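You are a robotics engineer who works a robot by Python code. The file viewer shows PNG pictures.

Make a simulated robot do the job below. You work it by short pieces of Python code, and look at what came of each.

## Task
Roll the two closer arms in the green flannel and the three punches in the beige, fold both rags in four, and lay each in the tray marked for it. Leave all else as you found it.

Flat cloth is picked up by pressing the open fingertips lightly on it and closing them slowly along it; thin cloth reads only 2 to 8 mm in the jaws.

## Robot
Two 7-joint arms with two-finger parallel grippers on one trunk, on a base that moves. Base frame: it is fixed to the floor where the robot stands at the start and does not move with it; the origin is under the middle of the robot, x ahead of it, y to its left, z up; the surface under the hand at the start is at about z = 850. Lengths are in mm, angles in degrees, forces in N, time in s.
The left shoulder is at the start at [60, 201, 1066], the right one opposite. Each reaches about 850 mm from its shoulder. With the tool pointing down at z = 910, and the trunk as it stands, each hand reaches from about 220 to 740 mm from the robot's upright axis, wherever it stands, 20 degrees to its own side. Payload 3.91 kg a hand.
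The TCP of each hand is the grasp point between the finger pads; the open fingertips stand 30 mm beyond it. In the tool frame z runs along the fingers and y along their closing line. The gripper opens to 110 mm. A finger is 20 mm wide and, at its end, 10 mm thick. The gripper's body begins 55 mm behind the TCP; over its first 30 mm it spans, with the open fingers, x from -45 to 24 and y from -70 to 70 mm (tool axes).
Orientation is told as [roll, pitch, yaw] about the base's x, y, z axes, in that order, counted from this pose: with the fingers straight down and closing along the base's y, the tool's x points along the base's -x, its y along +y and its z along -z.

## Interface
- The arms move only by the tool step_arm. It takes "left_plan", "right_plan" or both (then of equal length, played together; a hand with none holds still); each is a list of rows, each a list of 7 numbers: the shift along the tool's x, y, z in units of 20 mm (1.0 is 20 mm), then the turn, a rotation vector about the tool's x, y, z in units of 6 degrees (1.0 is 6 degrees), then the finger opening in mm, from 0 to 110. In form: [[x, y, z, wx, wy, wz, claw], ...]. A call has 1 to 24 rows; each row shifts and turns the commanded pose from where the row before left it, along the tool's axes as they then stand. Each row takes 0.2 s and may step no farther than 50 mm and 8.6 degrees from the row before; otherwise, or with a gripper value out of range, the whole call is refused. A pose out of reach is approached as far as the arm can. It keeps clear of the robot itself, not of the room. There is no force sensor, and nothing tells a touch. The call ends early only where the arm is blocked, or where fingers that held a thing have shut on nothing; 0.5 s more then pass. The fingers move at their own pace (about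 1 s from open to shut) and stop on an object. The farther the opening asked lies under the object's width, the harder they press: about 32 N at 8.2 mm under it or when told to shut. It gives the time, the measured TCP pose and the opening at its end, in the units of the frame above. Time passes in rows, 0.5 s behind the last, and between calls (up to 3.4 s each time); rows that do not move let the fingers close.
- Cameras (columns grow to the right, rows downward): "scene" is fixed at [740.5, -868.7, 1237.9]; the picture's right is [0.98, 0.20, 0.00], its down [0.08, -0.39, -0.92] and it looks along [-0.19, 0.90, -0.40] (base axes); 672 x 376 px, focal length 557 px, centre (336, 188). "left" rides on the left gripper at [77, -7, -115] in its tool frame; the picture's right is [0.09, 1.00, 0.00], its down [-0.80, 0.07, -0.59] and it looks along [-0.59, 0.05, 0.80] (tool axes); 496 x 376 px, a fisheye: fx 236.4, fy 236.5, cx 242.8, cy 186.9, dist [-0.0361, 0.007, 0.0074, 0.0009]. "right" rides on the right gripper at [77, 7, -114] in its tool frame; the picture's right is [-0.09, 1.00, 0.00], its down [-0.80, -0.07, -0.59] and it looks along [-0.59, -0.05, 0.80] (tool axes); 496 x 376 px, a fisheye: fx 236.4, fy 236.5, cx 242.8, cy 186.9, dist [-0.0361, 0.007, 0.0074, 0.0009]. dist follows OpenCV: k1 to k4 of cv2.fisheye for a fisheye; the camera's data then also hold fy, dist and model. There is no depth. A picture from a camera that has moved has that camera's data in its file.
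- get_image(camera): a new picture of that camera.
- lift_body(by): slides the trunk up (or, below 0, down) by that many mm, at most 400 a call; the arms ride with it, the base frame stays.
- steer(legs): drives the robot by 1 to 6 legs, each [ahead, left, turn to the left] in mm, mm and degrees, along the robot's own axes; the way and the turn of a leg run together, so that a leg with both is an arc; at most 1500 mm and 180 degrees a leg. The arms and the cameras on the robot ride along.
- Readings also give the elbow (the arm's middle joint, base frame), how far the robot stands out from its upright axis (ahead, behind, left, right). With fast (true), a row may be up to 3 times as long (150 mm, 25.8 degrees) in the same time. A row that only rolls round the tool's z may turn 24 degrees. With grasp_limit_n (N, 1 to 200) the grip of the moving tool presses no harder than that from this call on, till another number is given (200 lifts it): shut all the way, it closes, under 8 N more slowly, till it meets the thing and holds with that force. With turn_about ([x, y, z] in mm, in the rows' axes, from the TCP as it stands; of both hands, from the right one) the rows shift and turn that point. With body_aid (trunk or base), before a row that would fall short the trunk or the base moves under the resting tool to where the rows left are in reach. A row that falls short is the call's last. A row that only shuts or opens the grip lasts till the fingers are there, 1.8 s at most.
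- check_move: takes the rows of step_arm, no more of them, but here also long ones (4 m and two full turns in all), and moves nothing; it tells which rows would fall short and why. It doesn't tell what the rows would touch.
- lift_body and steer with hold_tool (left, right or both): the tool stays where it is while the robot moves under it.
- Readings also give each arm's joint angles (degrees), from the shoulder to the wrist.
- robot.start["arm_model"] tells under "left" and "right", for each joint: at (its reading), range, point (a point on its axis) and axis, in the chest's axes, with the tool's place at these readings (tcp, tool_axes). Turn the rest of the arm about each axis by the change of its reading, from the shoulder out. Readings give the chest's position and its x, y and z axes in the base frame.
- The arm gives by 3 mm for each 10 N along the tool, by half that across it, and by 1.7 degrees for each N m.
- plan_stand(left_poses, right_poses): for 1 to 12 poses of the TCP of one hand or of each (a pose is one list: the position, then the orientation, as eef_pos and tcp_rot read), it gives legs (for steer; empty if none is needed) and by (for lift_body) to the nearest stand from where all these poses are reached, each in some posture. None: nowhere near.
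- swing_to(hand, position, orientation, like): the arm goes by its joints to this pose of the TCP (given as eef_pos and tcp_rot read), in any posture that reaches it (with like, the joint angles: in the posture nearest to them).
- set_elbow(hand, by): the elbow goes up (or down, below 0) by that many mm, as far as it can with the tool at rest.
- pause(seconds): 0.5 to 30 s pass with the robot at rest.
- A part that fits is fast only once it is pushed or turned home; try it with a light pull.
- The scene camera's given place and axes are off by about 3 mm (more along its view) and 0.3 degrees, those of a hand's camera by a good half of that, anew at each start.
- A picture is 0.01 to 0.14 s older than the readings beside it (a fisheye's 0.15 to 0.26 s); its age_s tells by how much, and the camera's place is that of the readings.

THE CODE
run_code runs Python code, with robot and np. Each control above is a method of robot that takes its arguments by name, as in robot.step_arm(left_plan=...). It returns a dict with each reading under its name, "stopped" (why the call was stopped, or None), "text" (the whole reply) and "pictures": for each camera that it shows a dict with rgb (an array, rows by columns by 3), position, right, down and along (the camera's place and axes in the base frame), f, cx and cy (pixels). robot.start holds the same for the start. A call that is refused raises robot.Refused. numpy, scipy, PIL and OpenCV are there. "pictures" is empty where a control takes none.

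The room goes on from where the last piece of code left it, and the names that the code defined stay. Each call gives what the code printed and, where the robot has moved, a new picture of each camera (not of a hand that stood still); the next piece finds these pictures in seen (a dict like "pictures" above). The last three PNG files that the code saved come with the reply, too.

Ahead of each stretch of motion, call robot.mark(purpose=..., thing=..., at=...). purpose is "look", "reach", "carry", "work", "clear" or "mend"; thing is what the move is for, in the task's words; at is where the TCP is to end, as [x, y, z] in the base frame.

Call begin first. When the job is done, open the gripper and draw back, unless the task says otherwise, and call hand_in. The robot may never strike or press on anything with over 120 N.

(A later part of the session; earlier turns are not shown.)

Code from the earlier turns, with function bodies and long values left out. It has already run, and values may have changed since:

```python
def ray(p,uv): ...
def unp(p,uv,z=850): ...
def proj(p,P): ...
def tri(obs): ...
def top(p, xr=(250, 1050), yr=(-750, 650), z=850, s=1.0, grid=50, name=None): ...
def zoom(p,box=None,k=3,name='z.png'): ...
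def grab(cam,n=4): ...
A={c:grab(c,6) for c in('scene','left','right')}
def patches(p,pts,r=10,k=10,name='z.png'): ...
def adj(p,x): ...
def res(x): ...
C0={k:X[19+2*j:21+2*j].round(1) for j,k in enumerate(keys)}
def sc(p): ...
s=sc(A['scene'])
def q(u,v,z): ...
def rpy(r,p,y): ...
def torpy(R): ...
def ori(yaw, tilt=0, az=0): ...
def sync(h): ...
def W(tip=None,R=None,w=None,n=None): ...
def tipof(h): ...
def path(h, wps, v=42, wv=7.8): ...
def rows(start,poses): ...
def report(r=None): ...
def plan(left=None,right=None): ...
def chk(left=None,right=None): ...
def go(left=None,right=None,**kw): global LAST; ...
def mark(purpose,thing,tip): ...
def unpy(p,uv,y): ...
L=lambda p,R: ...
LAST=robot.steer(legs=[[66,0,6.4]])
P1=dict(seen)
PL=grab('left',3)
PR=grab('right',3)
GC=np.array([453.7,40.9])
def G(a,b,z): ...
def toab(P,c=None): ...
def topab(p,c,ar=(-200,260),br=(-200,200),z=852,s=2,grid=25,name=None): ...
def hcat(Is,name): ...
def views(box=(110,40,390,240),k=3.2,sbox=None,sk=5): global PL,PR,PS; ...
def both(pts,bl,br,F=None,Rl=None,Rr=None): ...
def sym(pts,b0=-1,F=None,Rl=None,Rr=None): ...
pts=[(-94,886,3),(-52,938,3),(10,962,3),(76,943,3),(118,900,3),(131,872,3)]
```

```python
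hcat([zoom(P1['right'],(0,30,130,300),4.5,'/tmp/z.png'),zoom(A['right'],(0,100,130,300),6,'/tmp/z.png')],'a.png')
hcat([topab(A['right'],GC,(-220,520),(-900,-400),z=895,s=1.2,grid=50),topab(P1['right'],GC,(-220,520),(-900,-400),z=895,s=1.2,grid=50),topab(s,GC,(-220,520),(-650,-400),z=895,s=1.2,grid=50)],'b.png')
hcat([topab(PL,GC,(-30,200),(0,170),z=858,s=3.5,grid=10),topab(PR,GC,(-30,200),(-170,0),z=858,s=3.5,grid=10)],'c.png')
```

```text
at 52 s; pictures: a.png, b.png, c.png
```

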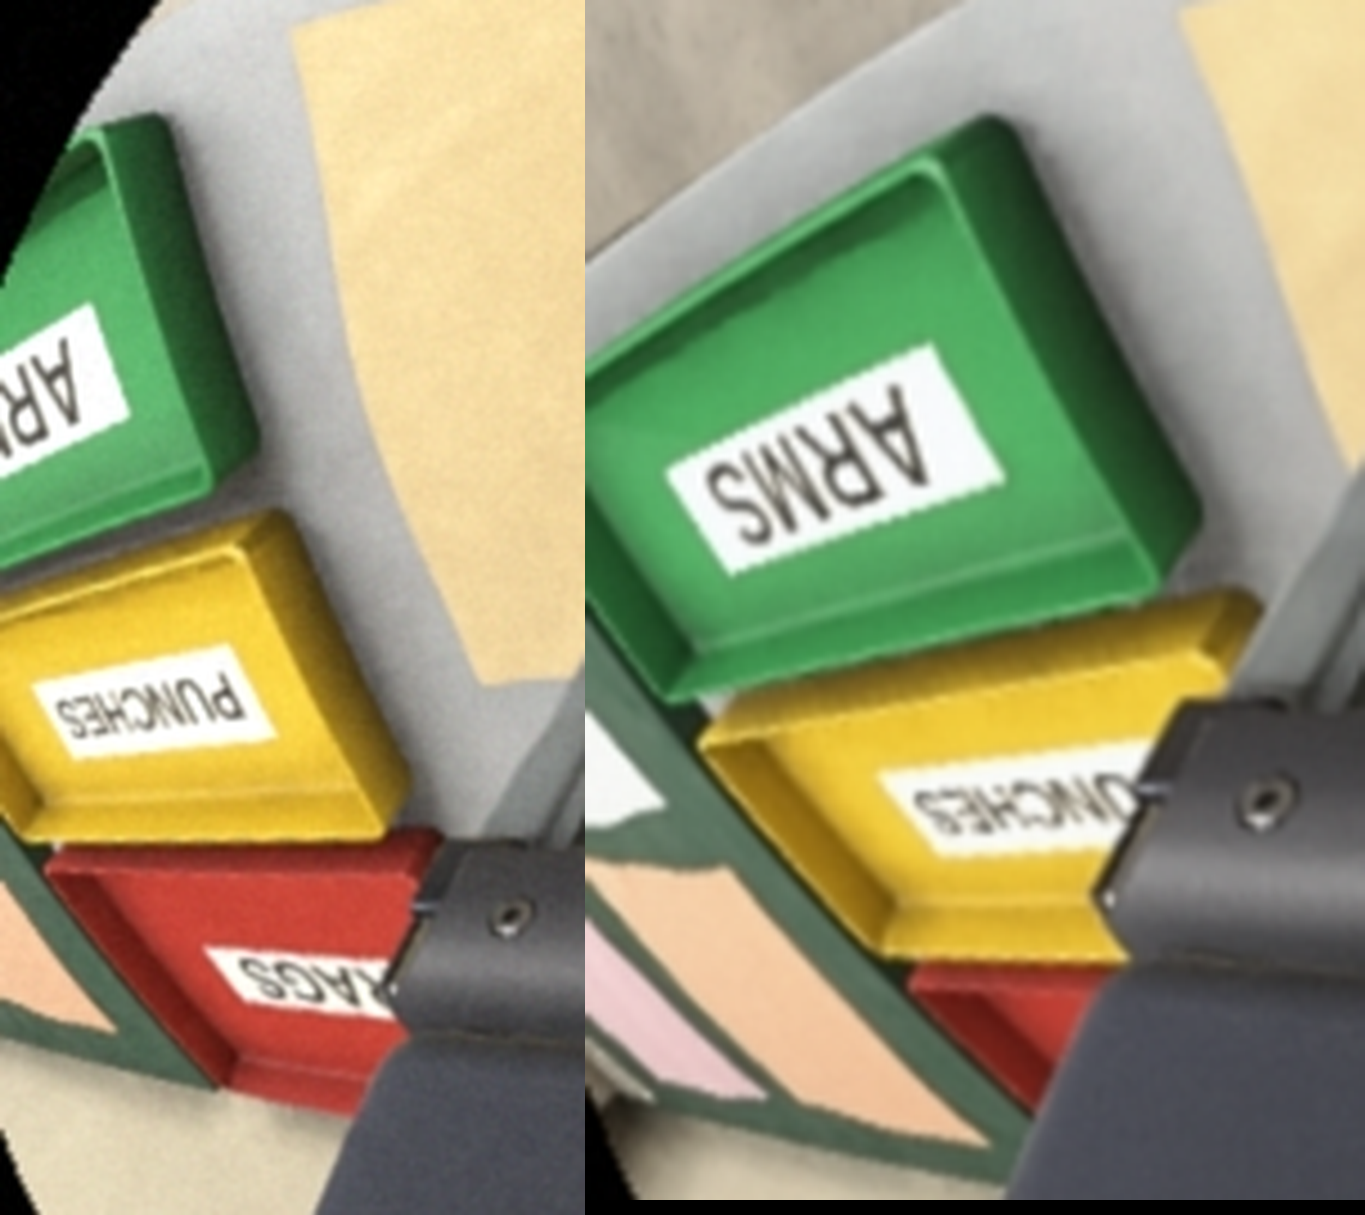

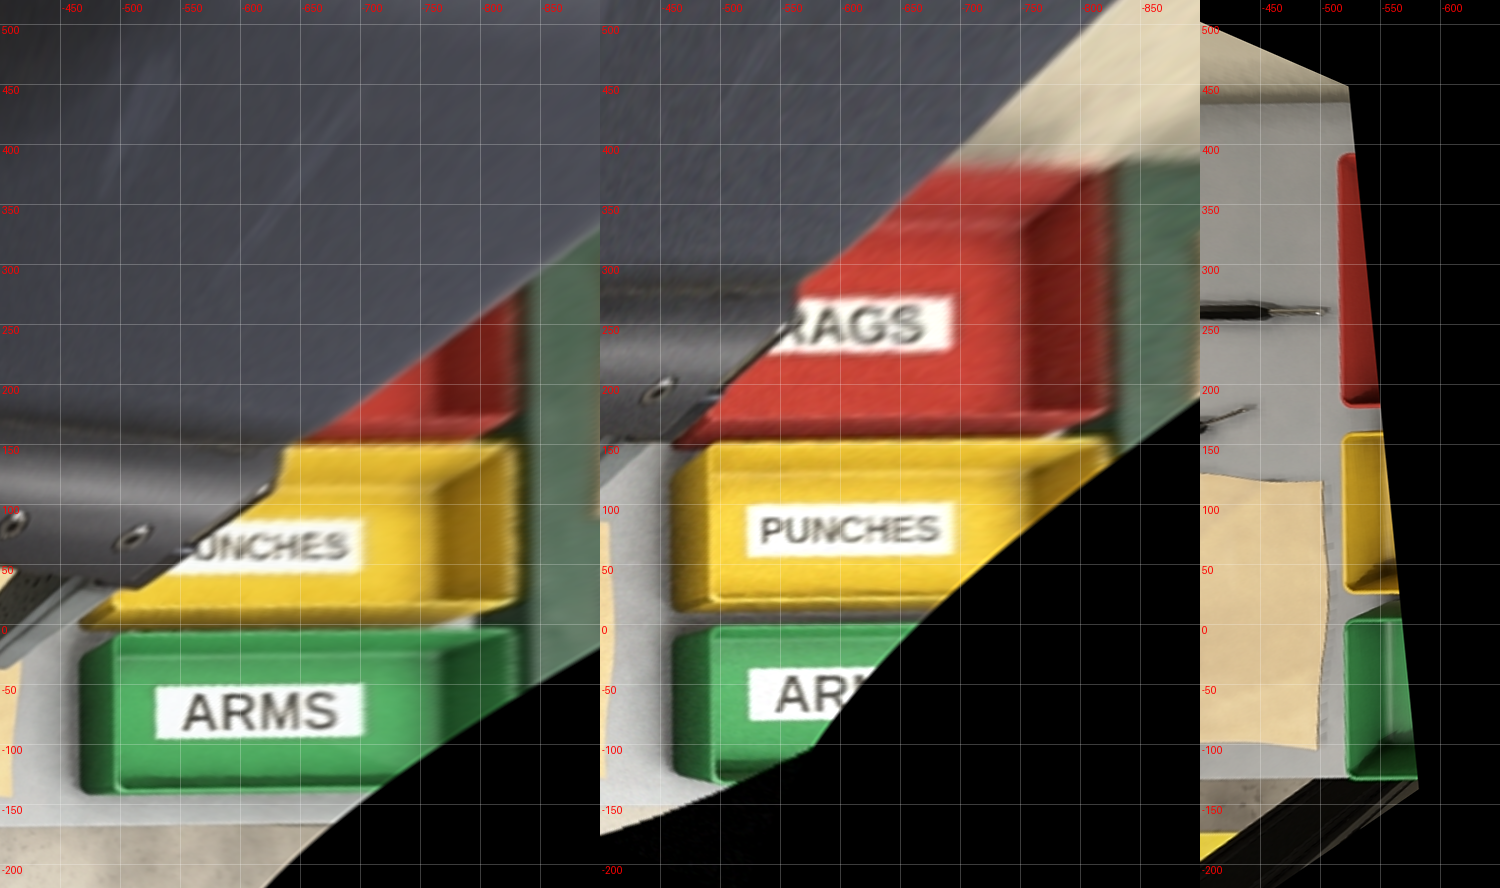

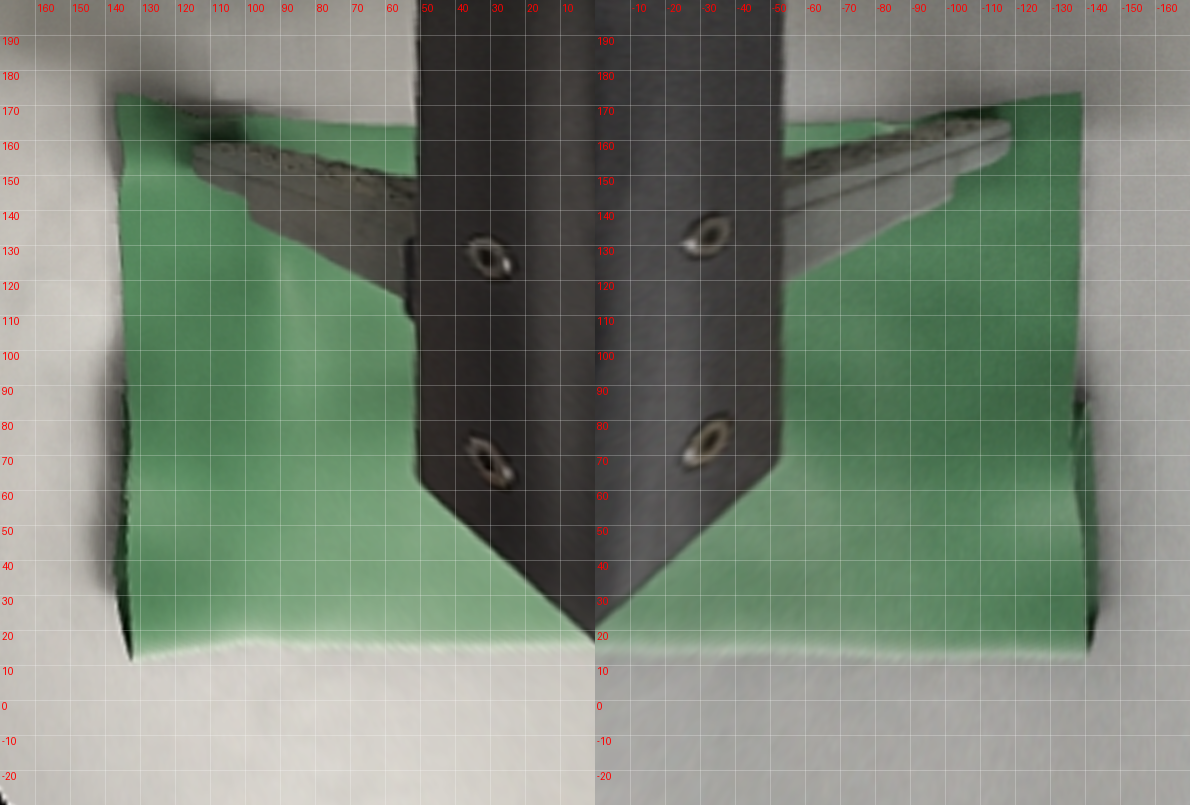

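```python
sync('left');sync('right')
mark('reach','green roll',G(50,-98,853))
go(**sym([(178,102,888,62,2),(62,96,892,86,4),(50,95,872,86,2),(50,95,853,86,3)],b0=-3))
views(box=(60,20,430,240),k=2.4)
```

```text
t 54.1 stopped None base [64.9, 4.9, 6.4] chest [68.3, 4.3, 1065.9]
left tip [493.7 137.6 852.7] err [ 0.3 -0.2 -0.3] rot [0.1, 0.1, -83.9] w 85.8 q [-13.9, 43.3, 4.6, 105.1, -33.9, 43.1, -45.7]
right tip [513.8 -51.9 852.4] err [-0.2 -0.8 -0.6] rot [0.2, 0.0, 96.3] w 86.2 q [-6.2, 41.9, 10.6, 106.6, -39.2, 44.7, -43.8]
at 54 s; pictures: scene, right, left, z.png, a.png
```

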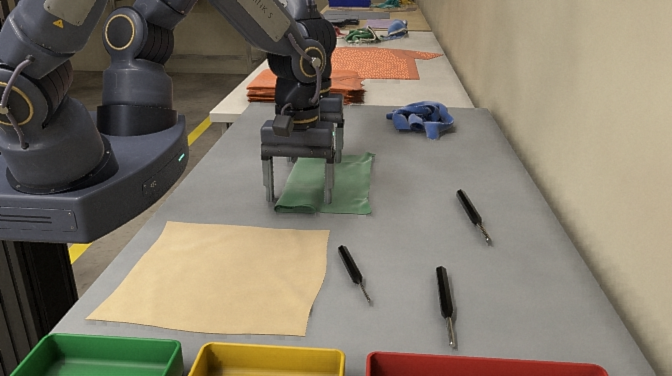

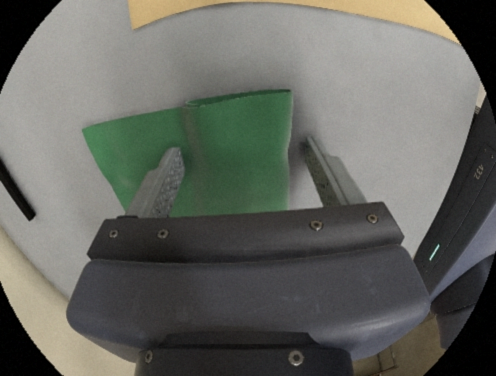

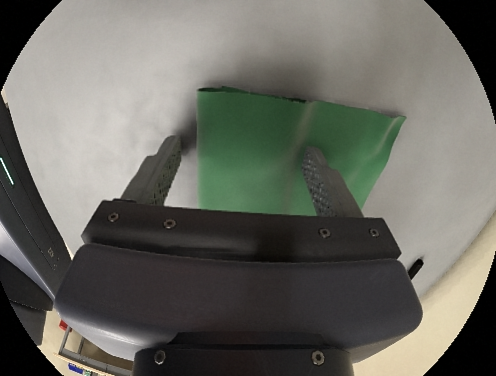

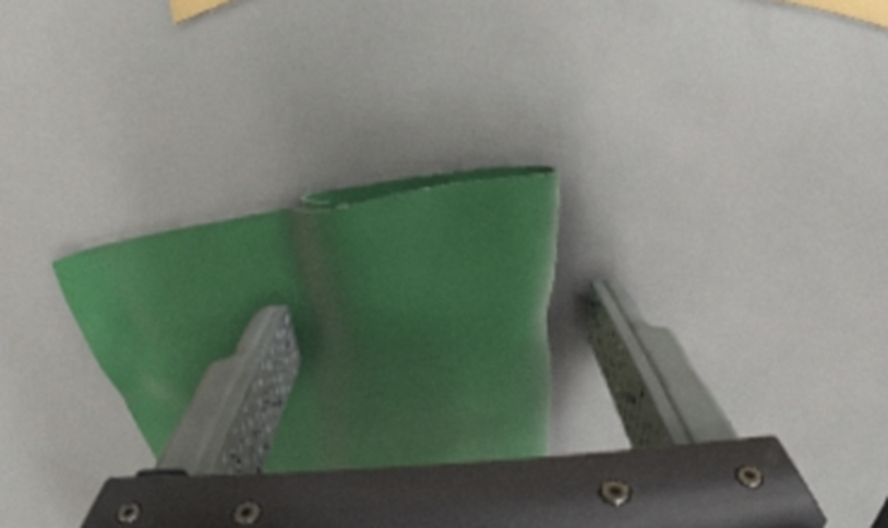

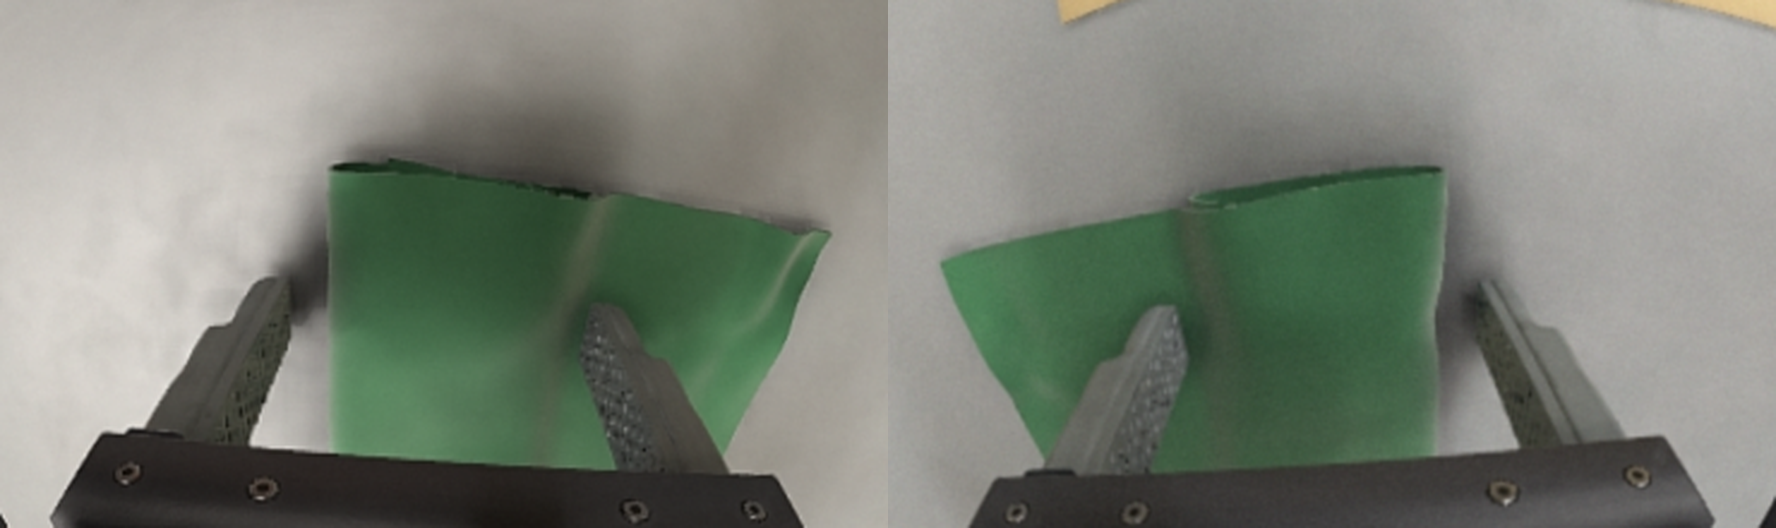

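```python
mark('work','green roll',G(50,-98,853))
go(**sym([(50,95,853,50,4),(50,95,853,30,2),(50,95,853,30,1)],b0=-3))
views(box=(60,20,430,240),k=2.4,sbox=(240,110,440,240),sk=6)
```

```text
t 61.7 stopped None base [64.9, 4.9, 6.4] chest [68.2, 4.3, 1066.0]
left tip [493.8 136.3 853.1] err [ 0.3 -1.5  0.1] rot [0.0, 0.0, -84.3] w 43.0 q [-13.8, 43.4, 4.9, 104.9, -33.8, 43.3, -46.1]
right tip [514.3 -51.2 853. ] err [ 0.3 -0.1  0. ] rot [0.2, -0.2, 96.6] w 43.2 q [-6.1, 41.9, 10.7, 106.5, -39.2, 44.7, -44.2]
at 62 s; pictures: scene, right, left, z.png, a.png, b.png
```

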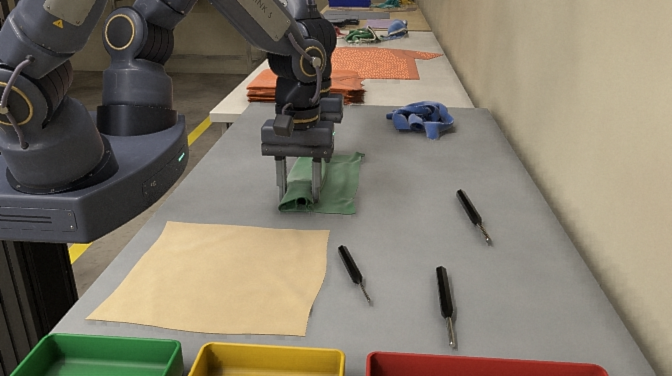

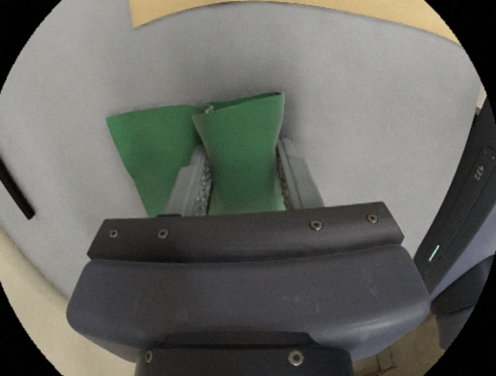

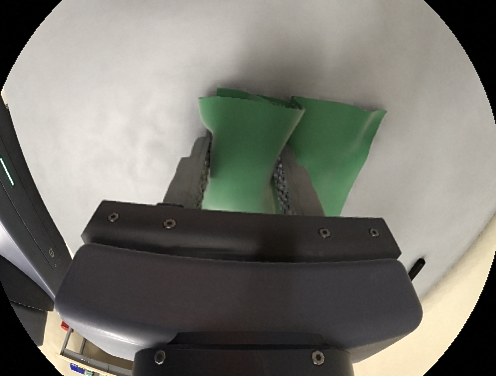

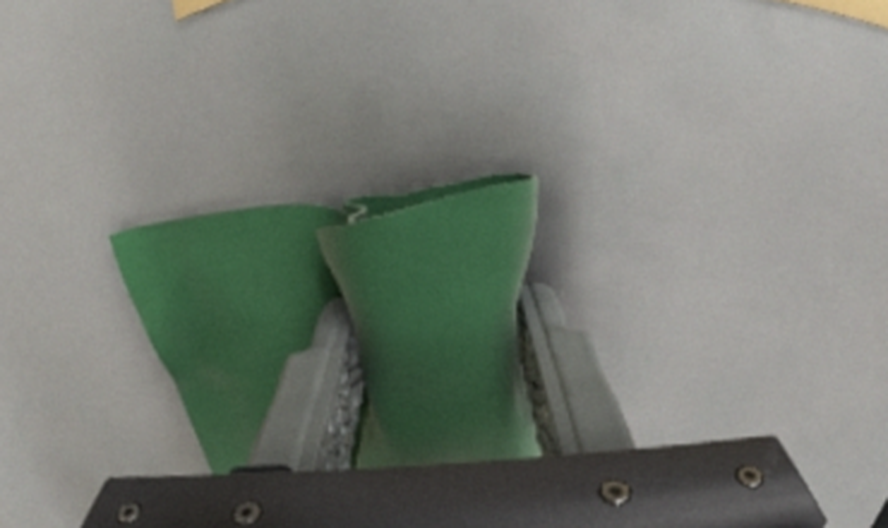

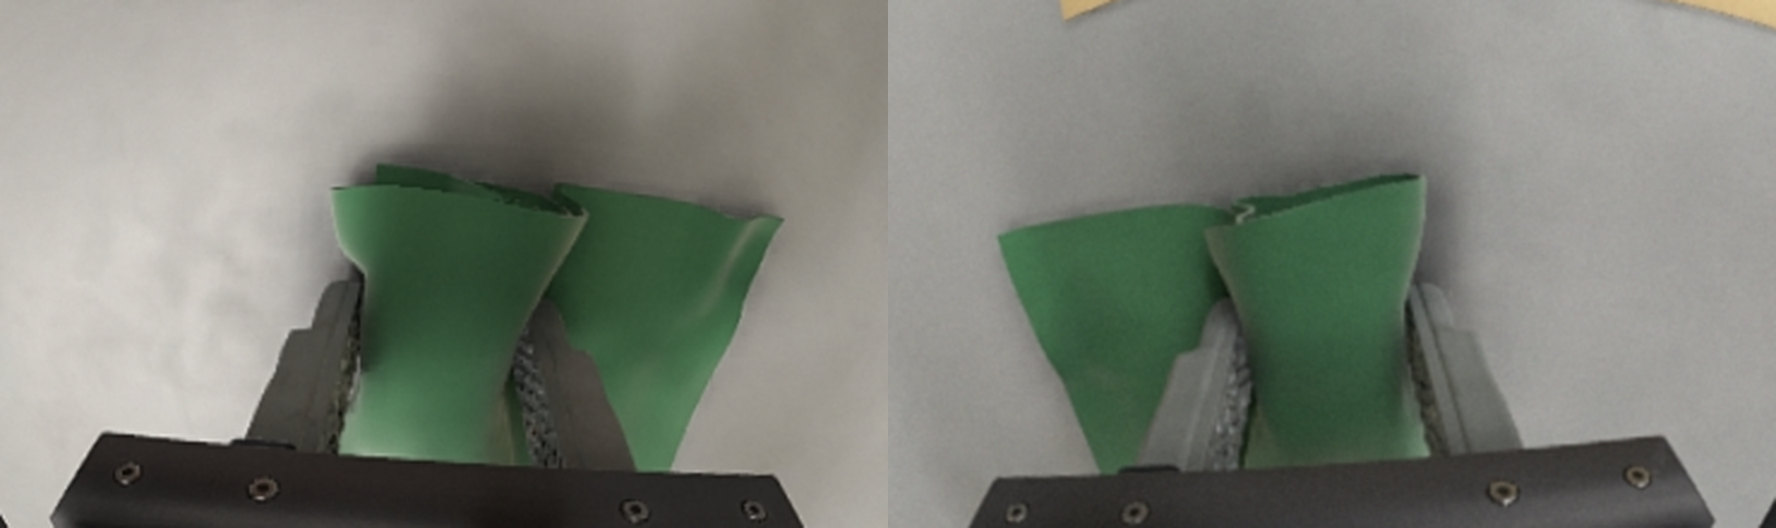

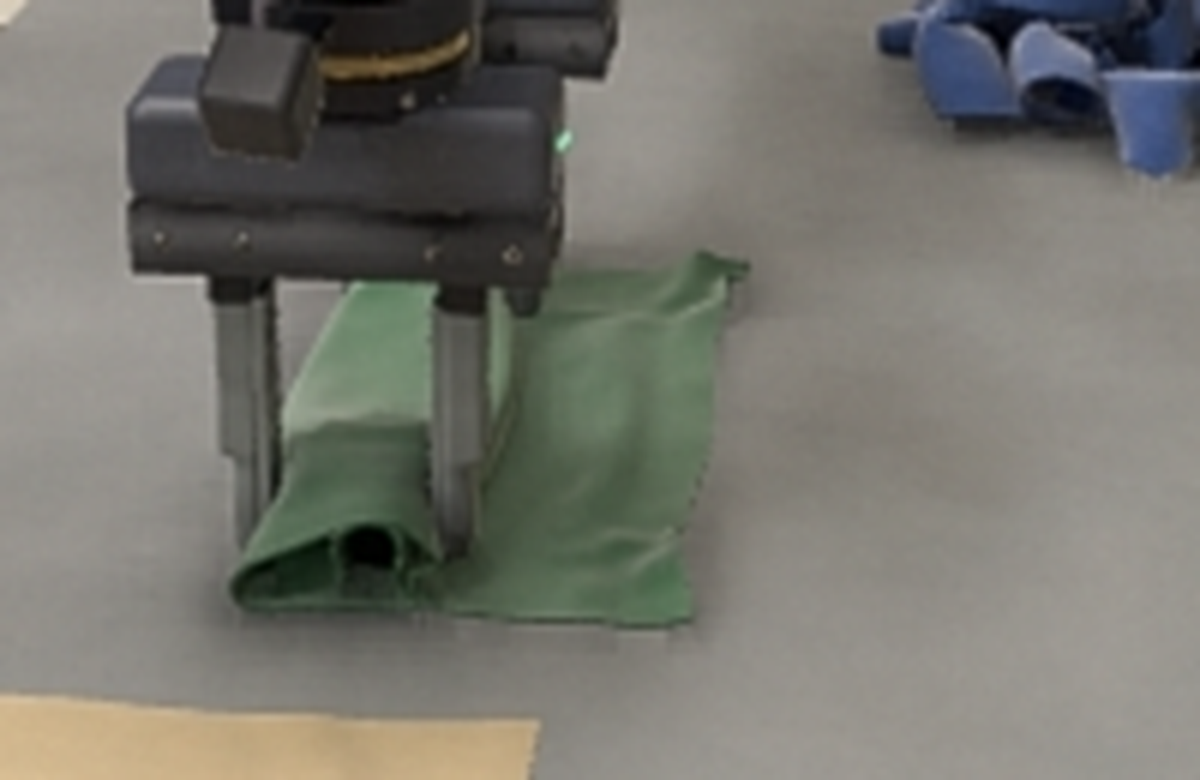

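```python
mark('carry','green roll',G(20,-130,965))
go(left=[W(G(52,92,880),None,30,3),W(G(20,60,965),None,30,5)],right=[W(G(52,-98,880),None,30,3),W(G(20,-130,965),None,30,5)])
views(box=(60,20,430,240),k=2.4,sbox=(220,70,420,200),sk=6)
```

```text
t 63.9 stopped None base [64.9, 4.9, 6.4] chest [68.1, 4.1, 1065.8]
left tip [466.6 100.6 962.7] err [-0.5 -2.1 -2.3] rot [0.0, -0.2, -84.5] w 39.6 q [-20.0, 30.8, 10.8, 104.0, -26.7, 58.8, -44.7]
right tip [486.4 -86.  962.4] err [-1.2  0.2 -2.6] rot [0.3, -0.4, 96.5] w 42.2 q [-3.4, 23.4, 16.5, 109.5, -29.6, 58.7, -52.9]
at 64 s; pictures: scene, right, left, z.png, a.png, b.png
```

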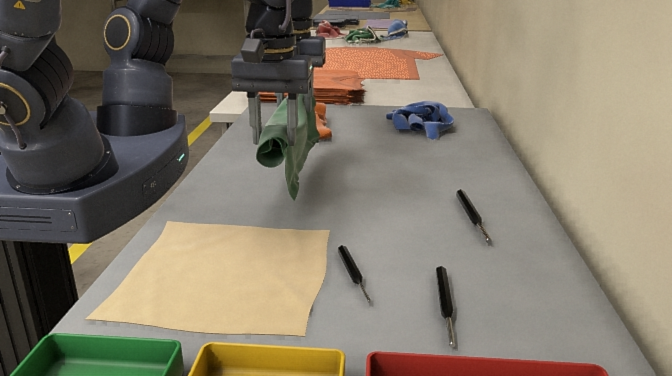

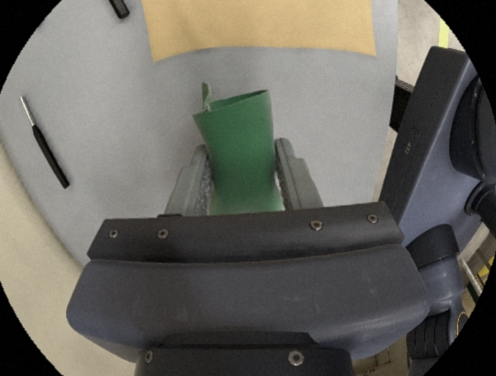

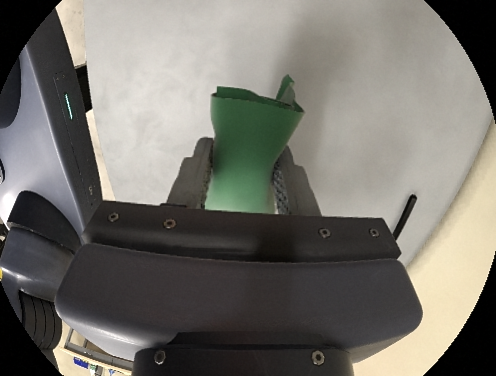

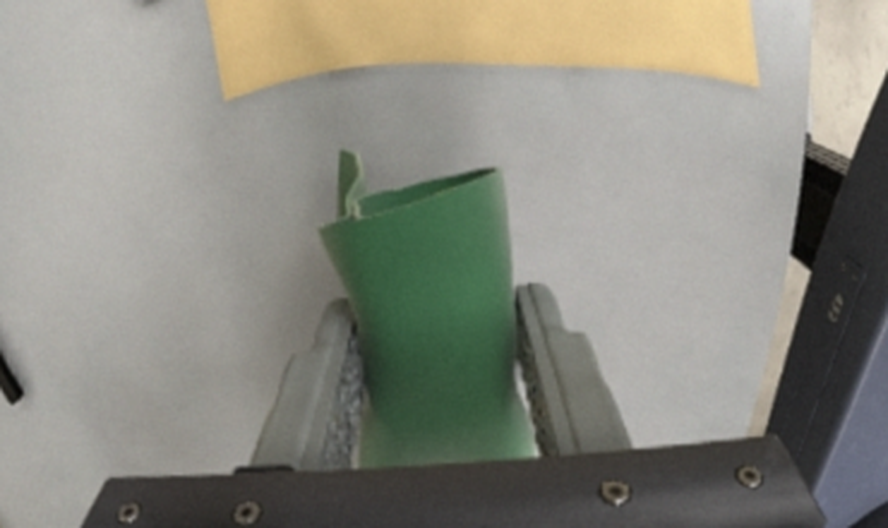

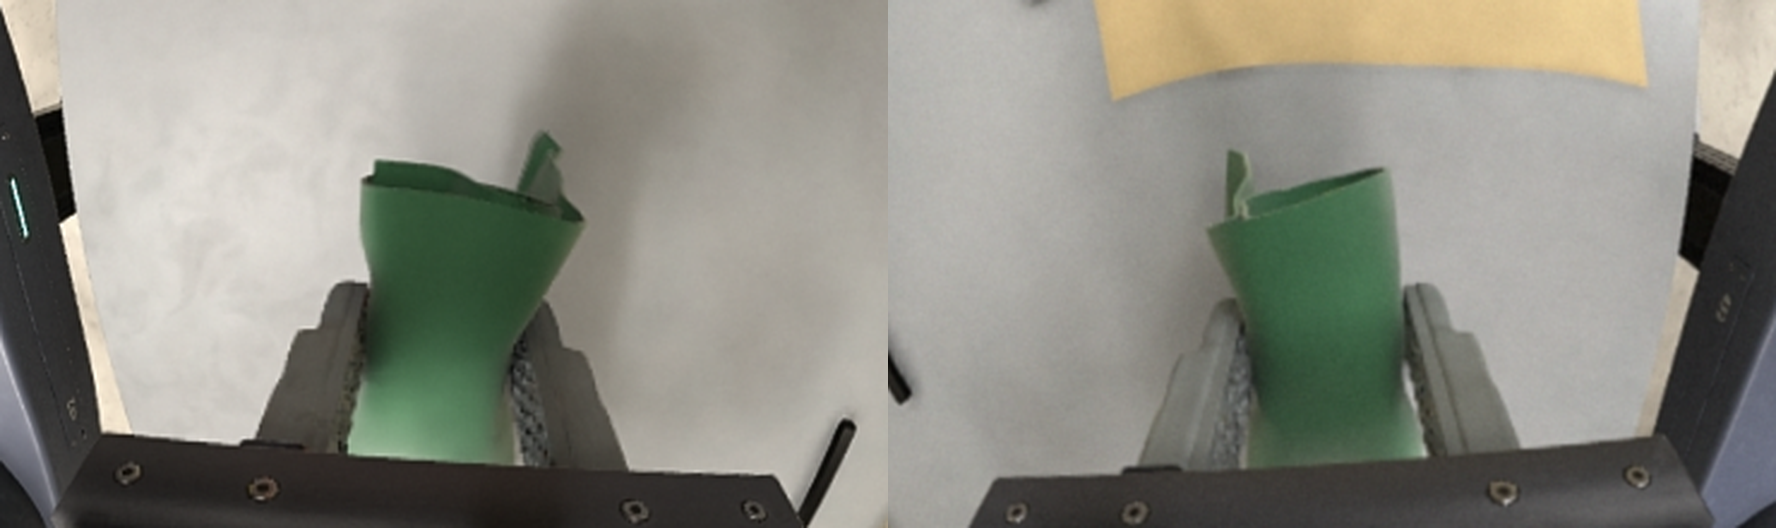

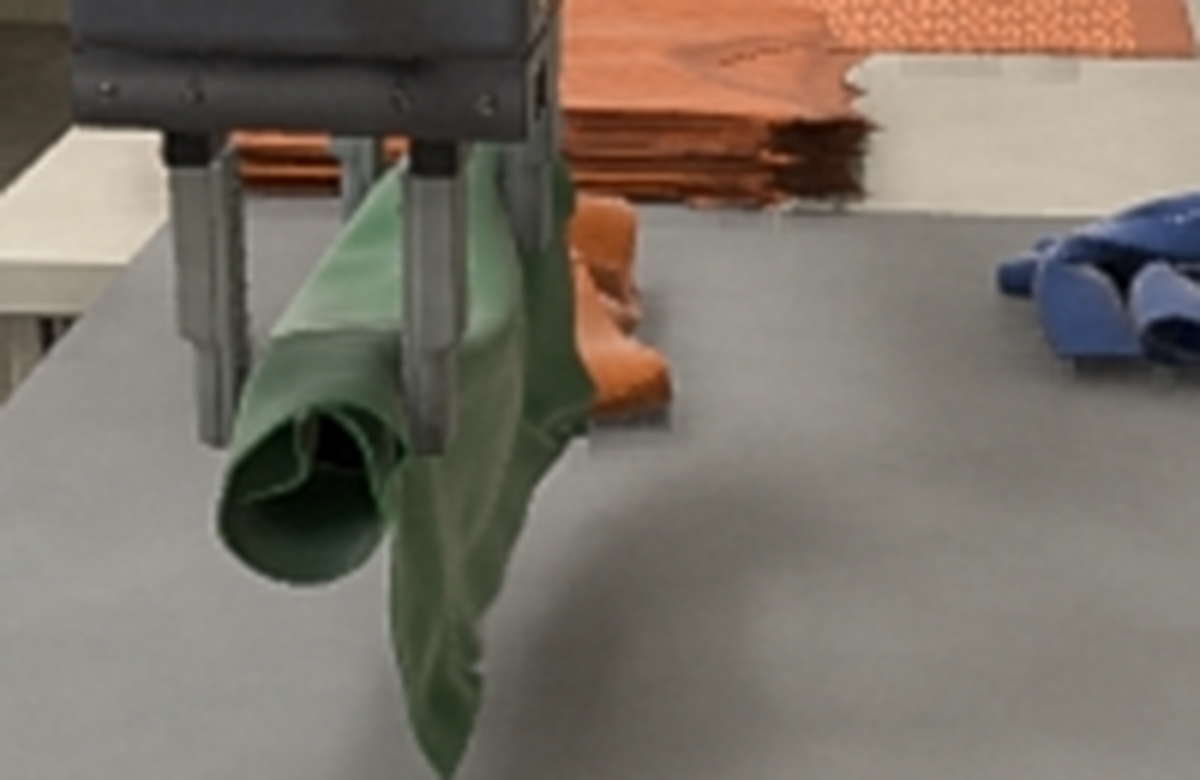

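```python
def drive(legs,**kw):
    global LAST
    LAST=robot.steer(legs=legs,**kw); sync('left');sync('right'); report(); print('base ab',toab(LAST['chest position']))
mark('carry','green roll',G(20,-496,965))
drive([[0,-366,0]])
def lay(a,z,n,w=15,b0=-682): return (a,95,z,w,n)
mv=sym([(-60,95,978,15,5),(-128,95,965,15,4),(-126,95,930,15,3),(-56,95,860,15,6)],b0=-682)
mv['left'][0]['tip']=G(-50,-500,980); mv['right'][0]['tip']=G(-50,-690,980); mv['left'][0]['n']=7; mv['right'][0]['n']=7
r=chk(**mv)
```

```text
t 66.8 stopped None base [107.6, -348.3, 6.1] chest [108.3, -352.1, 1065.8]
left tip [ 507.5 -258.8  963.1] err [0. 0. 0.] rot [0.0, -0.2, -84.9] w 39.6 q [-20.0, 30.8, 10.8, 104.0, -26.7, 58.9, -44.6]
right tip [ 525.9 -445.5  962.4] err [0. 0. 0.] rot [0.3, -0.4, 96.1] w 42.2 q [-3.3, 23.4, 16.5, 109.4, -29.6, 58.8, -53.1]
base ab [-385.82348975 -353.39835138]
20 rows: every row is in reach
at 67 s; pictures: scene, right, left
```

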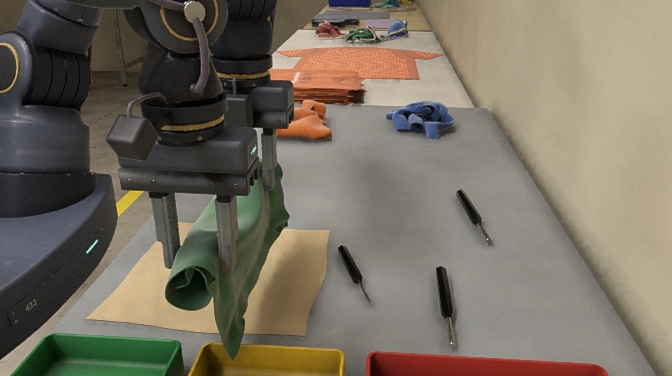

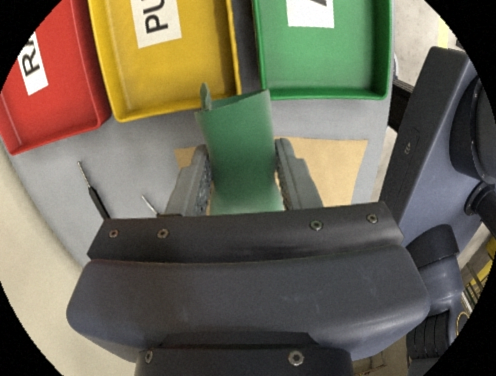

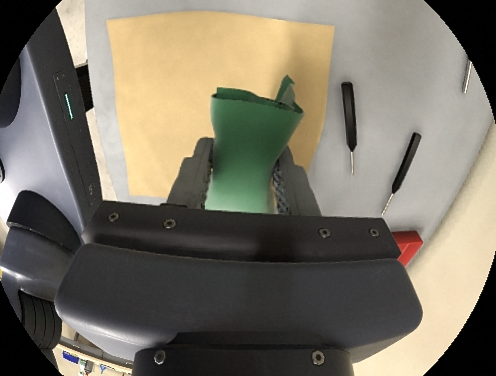

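```python
PL=grab('left',3);PR=grab('right',3);PS=sc(grab('scene',3)); KEEP={'L67':PL,'R67':PR}
print('beige corners now',unp(PL,(107,19),851.5).round(1),unp(PL,(335,25.5),851.5).round(1),C0['bNL'],C0['bFL'])
hcat([topab(PR,GC,(-190,420),(-720,-400),z=884,s=1.5,grid=25),topab(PL,GC,(-190,420),(-520,-120),z=858,s=1.5,grid=25)],'c.png')
def pair(pts,F=None):
    F=F or G
    m=(tipof('left')+tipof('right'))/2
    return {h:[W(F(a,b,z)+tipof(h)-m,None,w,n) for a,b,z,w,n in pts] for h in('left','right')}
mark('carry','green roll',G(-122,-776,972))
go(**pair([(-20,-500,980,15,4),(-122,-682,974,15,7)]))
views(box=(60,0,430,240),k=2.4)
```

```text
beige corners now [ 336.4 -165.7  851.5] [ 584.9 -143.   851.5] [ 334.5 -166.3] [ 586.2 -142.8]
t 70.1 stopped None base [107.6, -348.2, 6.1] chest [107.5, -353.4, 1065.8]
left tip [ 396.9 -557.8  974.8] err [ 0.  -0.9  0.5] rot [-0.2, -0.2, -85.3] w 39.5 q [-55.6, 55.2, 16.8, 78.9, -22.7, 68.0, -11.4]
right tip [ 415.5 -744.3  973.7] err [ 0.2 -0.6  0.1] rot [0.3, -0.5, 96.3] w 42.2 q [29.7, -4.4, -7.6, 118.1, -19.8, 55.8, -117.8]
at 70 s; pictures: scene, right, left, c.png, z.png, a.png
```

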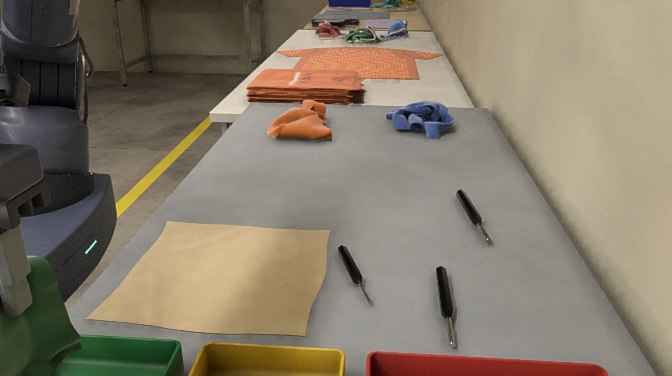

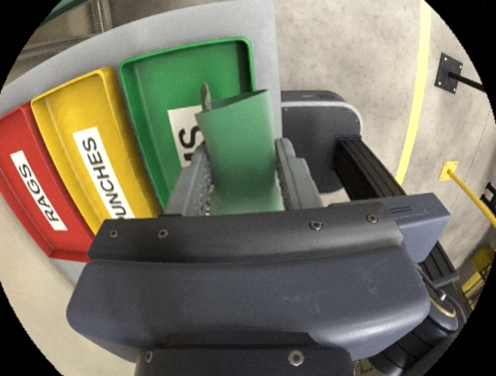

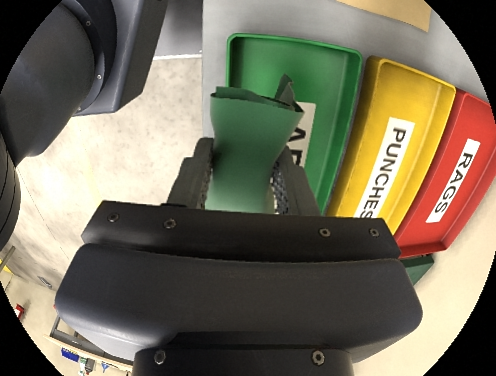

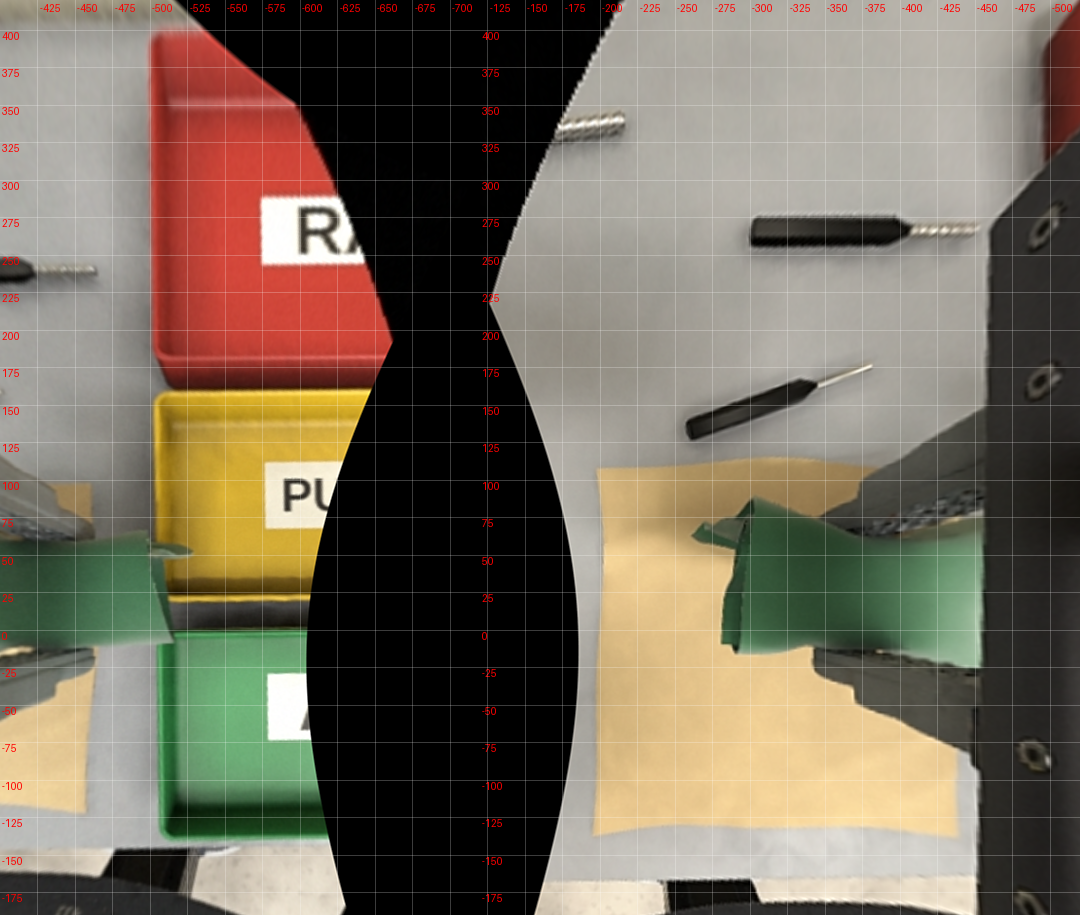

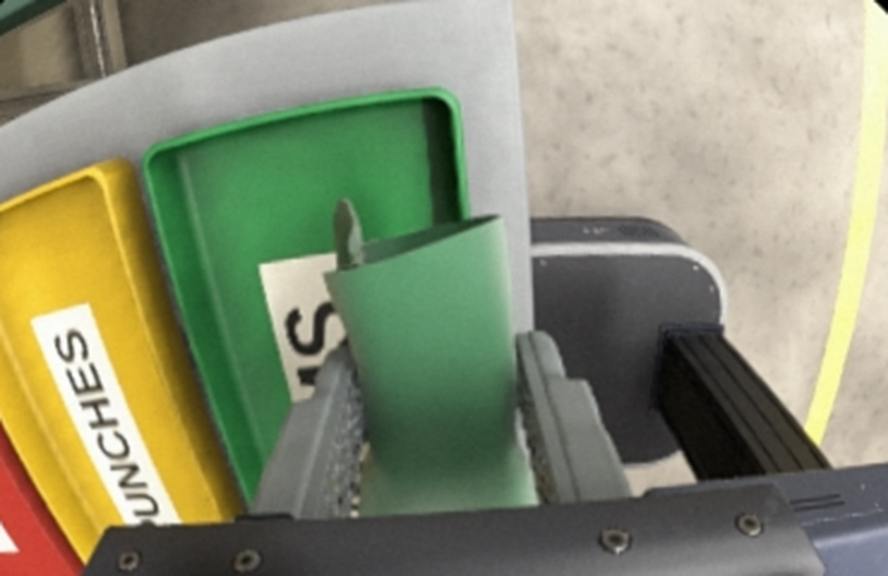

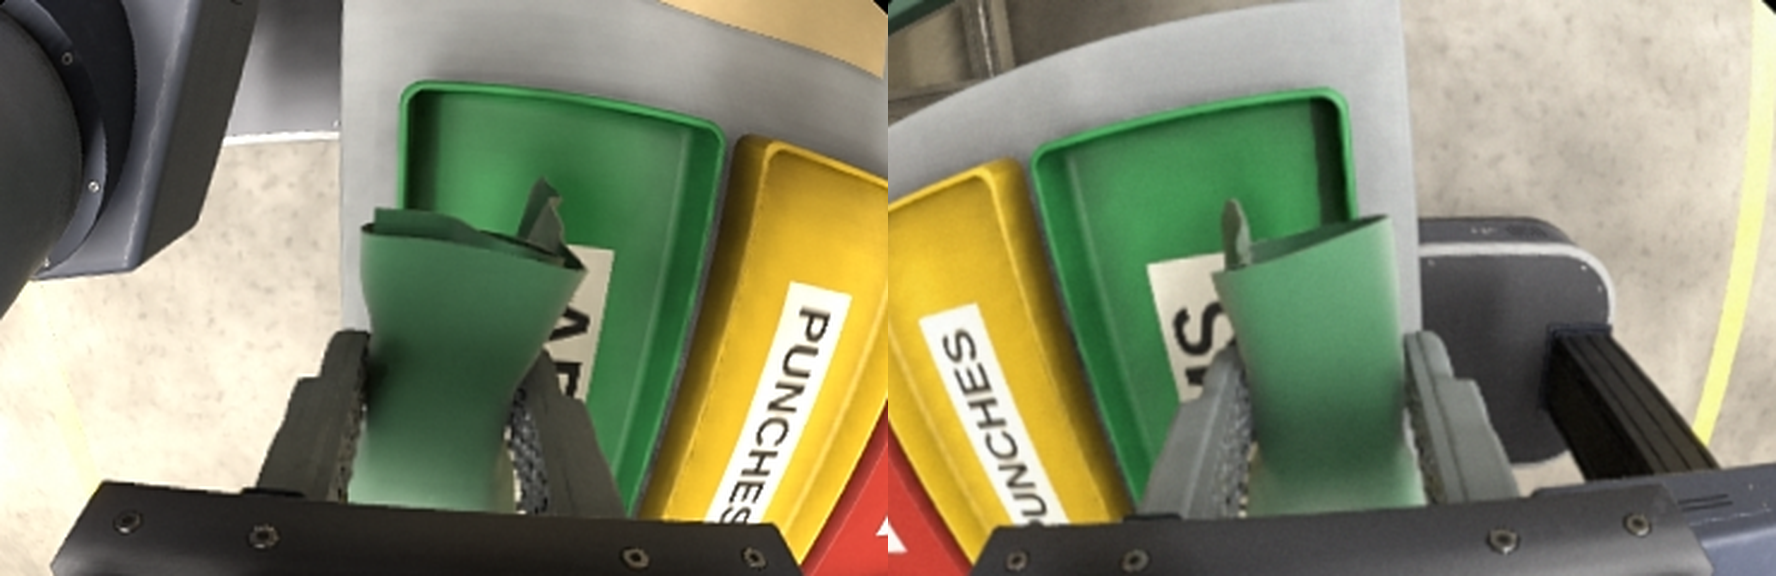

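```python
mv=pair([(-147,-682,945,15,3),(-143,-682,922,15,2),(-120,-682,905,15,2),(-88,-682,888,15,3),(-60,-682,870,15,3),(-54,-682,858,15,2)])
chk(**mv)
mark('carry','green roll',G(-54,-776,858))
go(**mv)
views(box=(60,0,430,240),k=2.4)
```

```text
15 rows: every row is in reach
t 74.2 stopped None base [107.6, -348.2, 6.1] chest [106.9, -352.9, 1066.1]
left tip [ 463.4 -550.6  861.9] err [-1.1 -1.   3.6] rot [-0.1, -0.1, -84.9] w 39.5 q [-49.5, 68.4, 12.5, 75.1, -27.1, 57.4, -16.4]
right tip [ 483.5 -736.8  861.3] err [ 0.6 -0.5  3.7] rot [0.1, -0.4, 96.3] w 42.4 q [28.4, 19.4, -8.9, 114.1, -21.7, 36.8, -110.4]
at 74 s; pictures: scene, right, left, z.png, a.png
```

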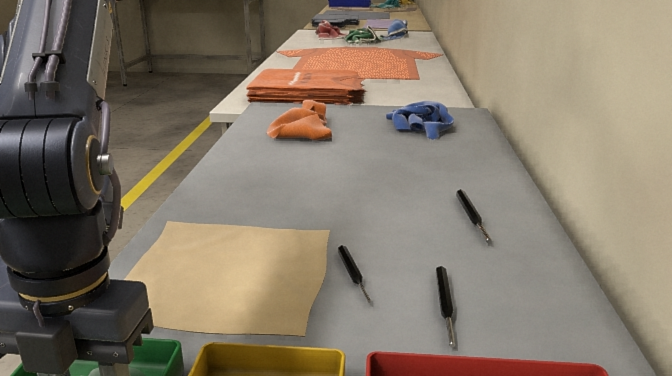

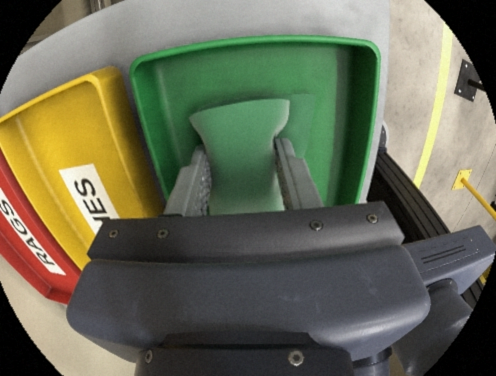

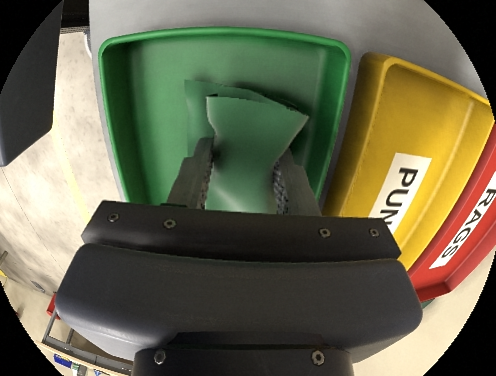

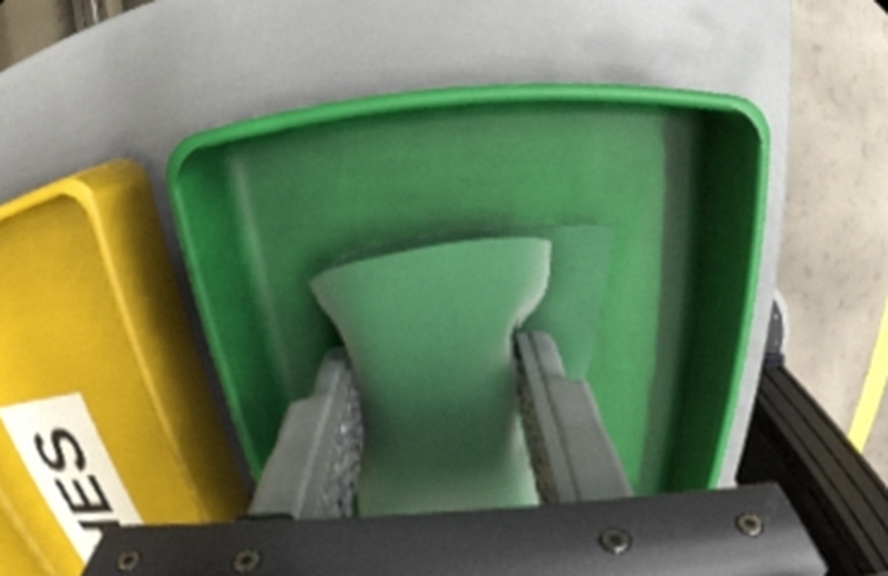

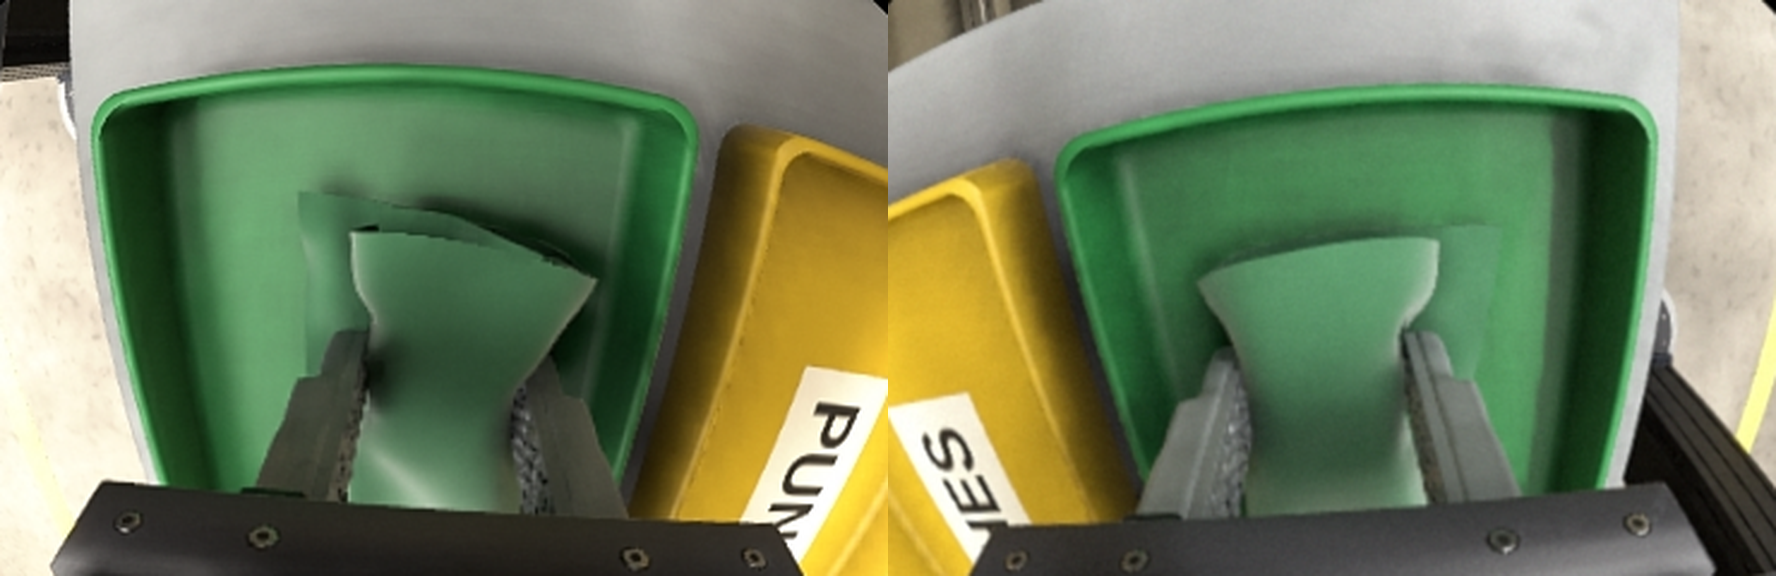

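```python
mark('clear','green roll',G(-50,-740,950))
go(**pair([(-55,-682,860,50,1),(-56,-682,861,62,2),(-56,-682,863,62,1),(-56,-682,915,62,3),(-50,-670,950,62,2)]))
views(box=(60,0,430,240),k=2.4)
```

```text
t 78.1 stopped None base [107.6, -348.2, 6.1] chest [107.7, -353.2, 1065.9]
left tip [ 467.1 -538.   951. ] err [-0.1 -0.7  0.7] rot [-0.1, -0.5, -84.9] w 62.5 q [-49.1, 59.1, 14.7, 74.0, -24.5, 67.4, -18.9]
right tip [ 485.2 -723.5  949.8] err [-0.4  0.4  0.2] rot [0.2, -0.6, 96.3] w 62.4 q [24.0, 7.5, -5.9, 111.4, -20.4, 53.1, -108.7]
at 78 s; pictures: scene, right, left, z.png, a.png
```

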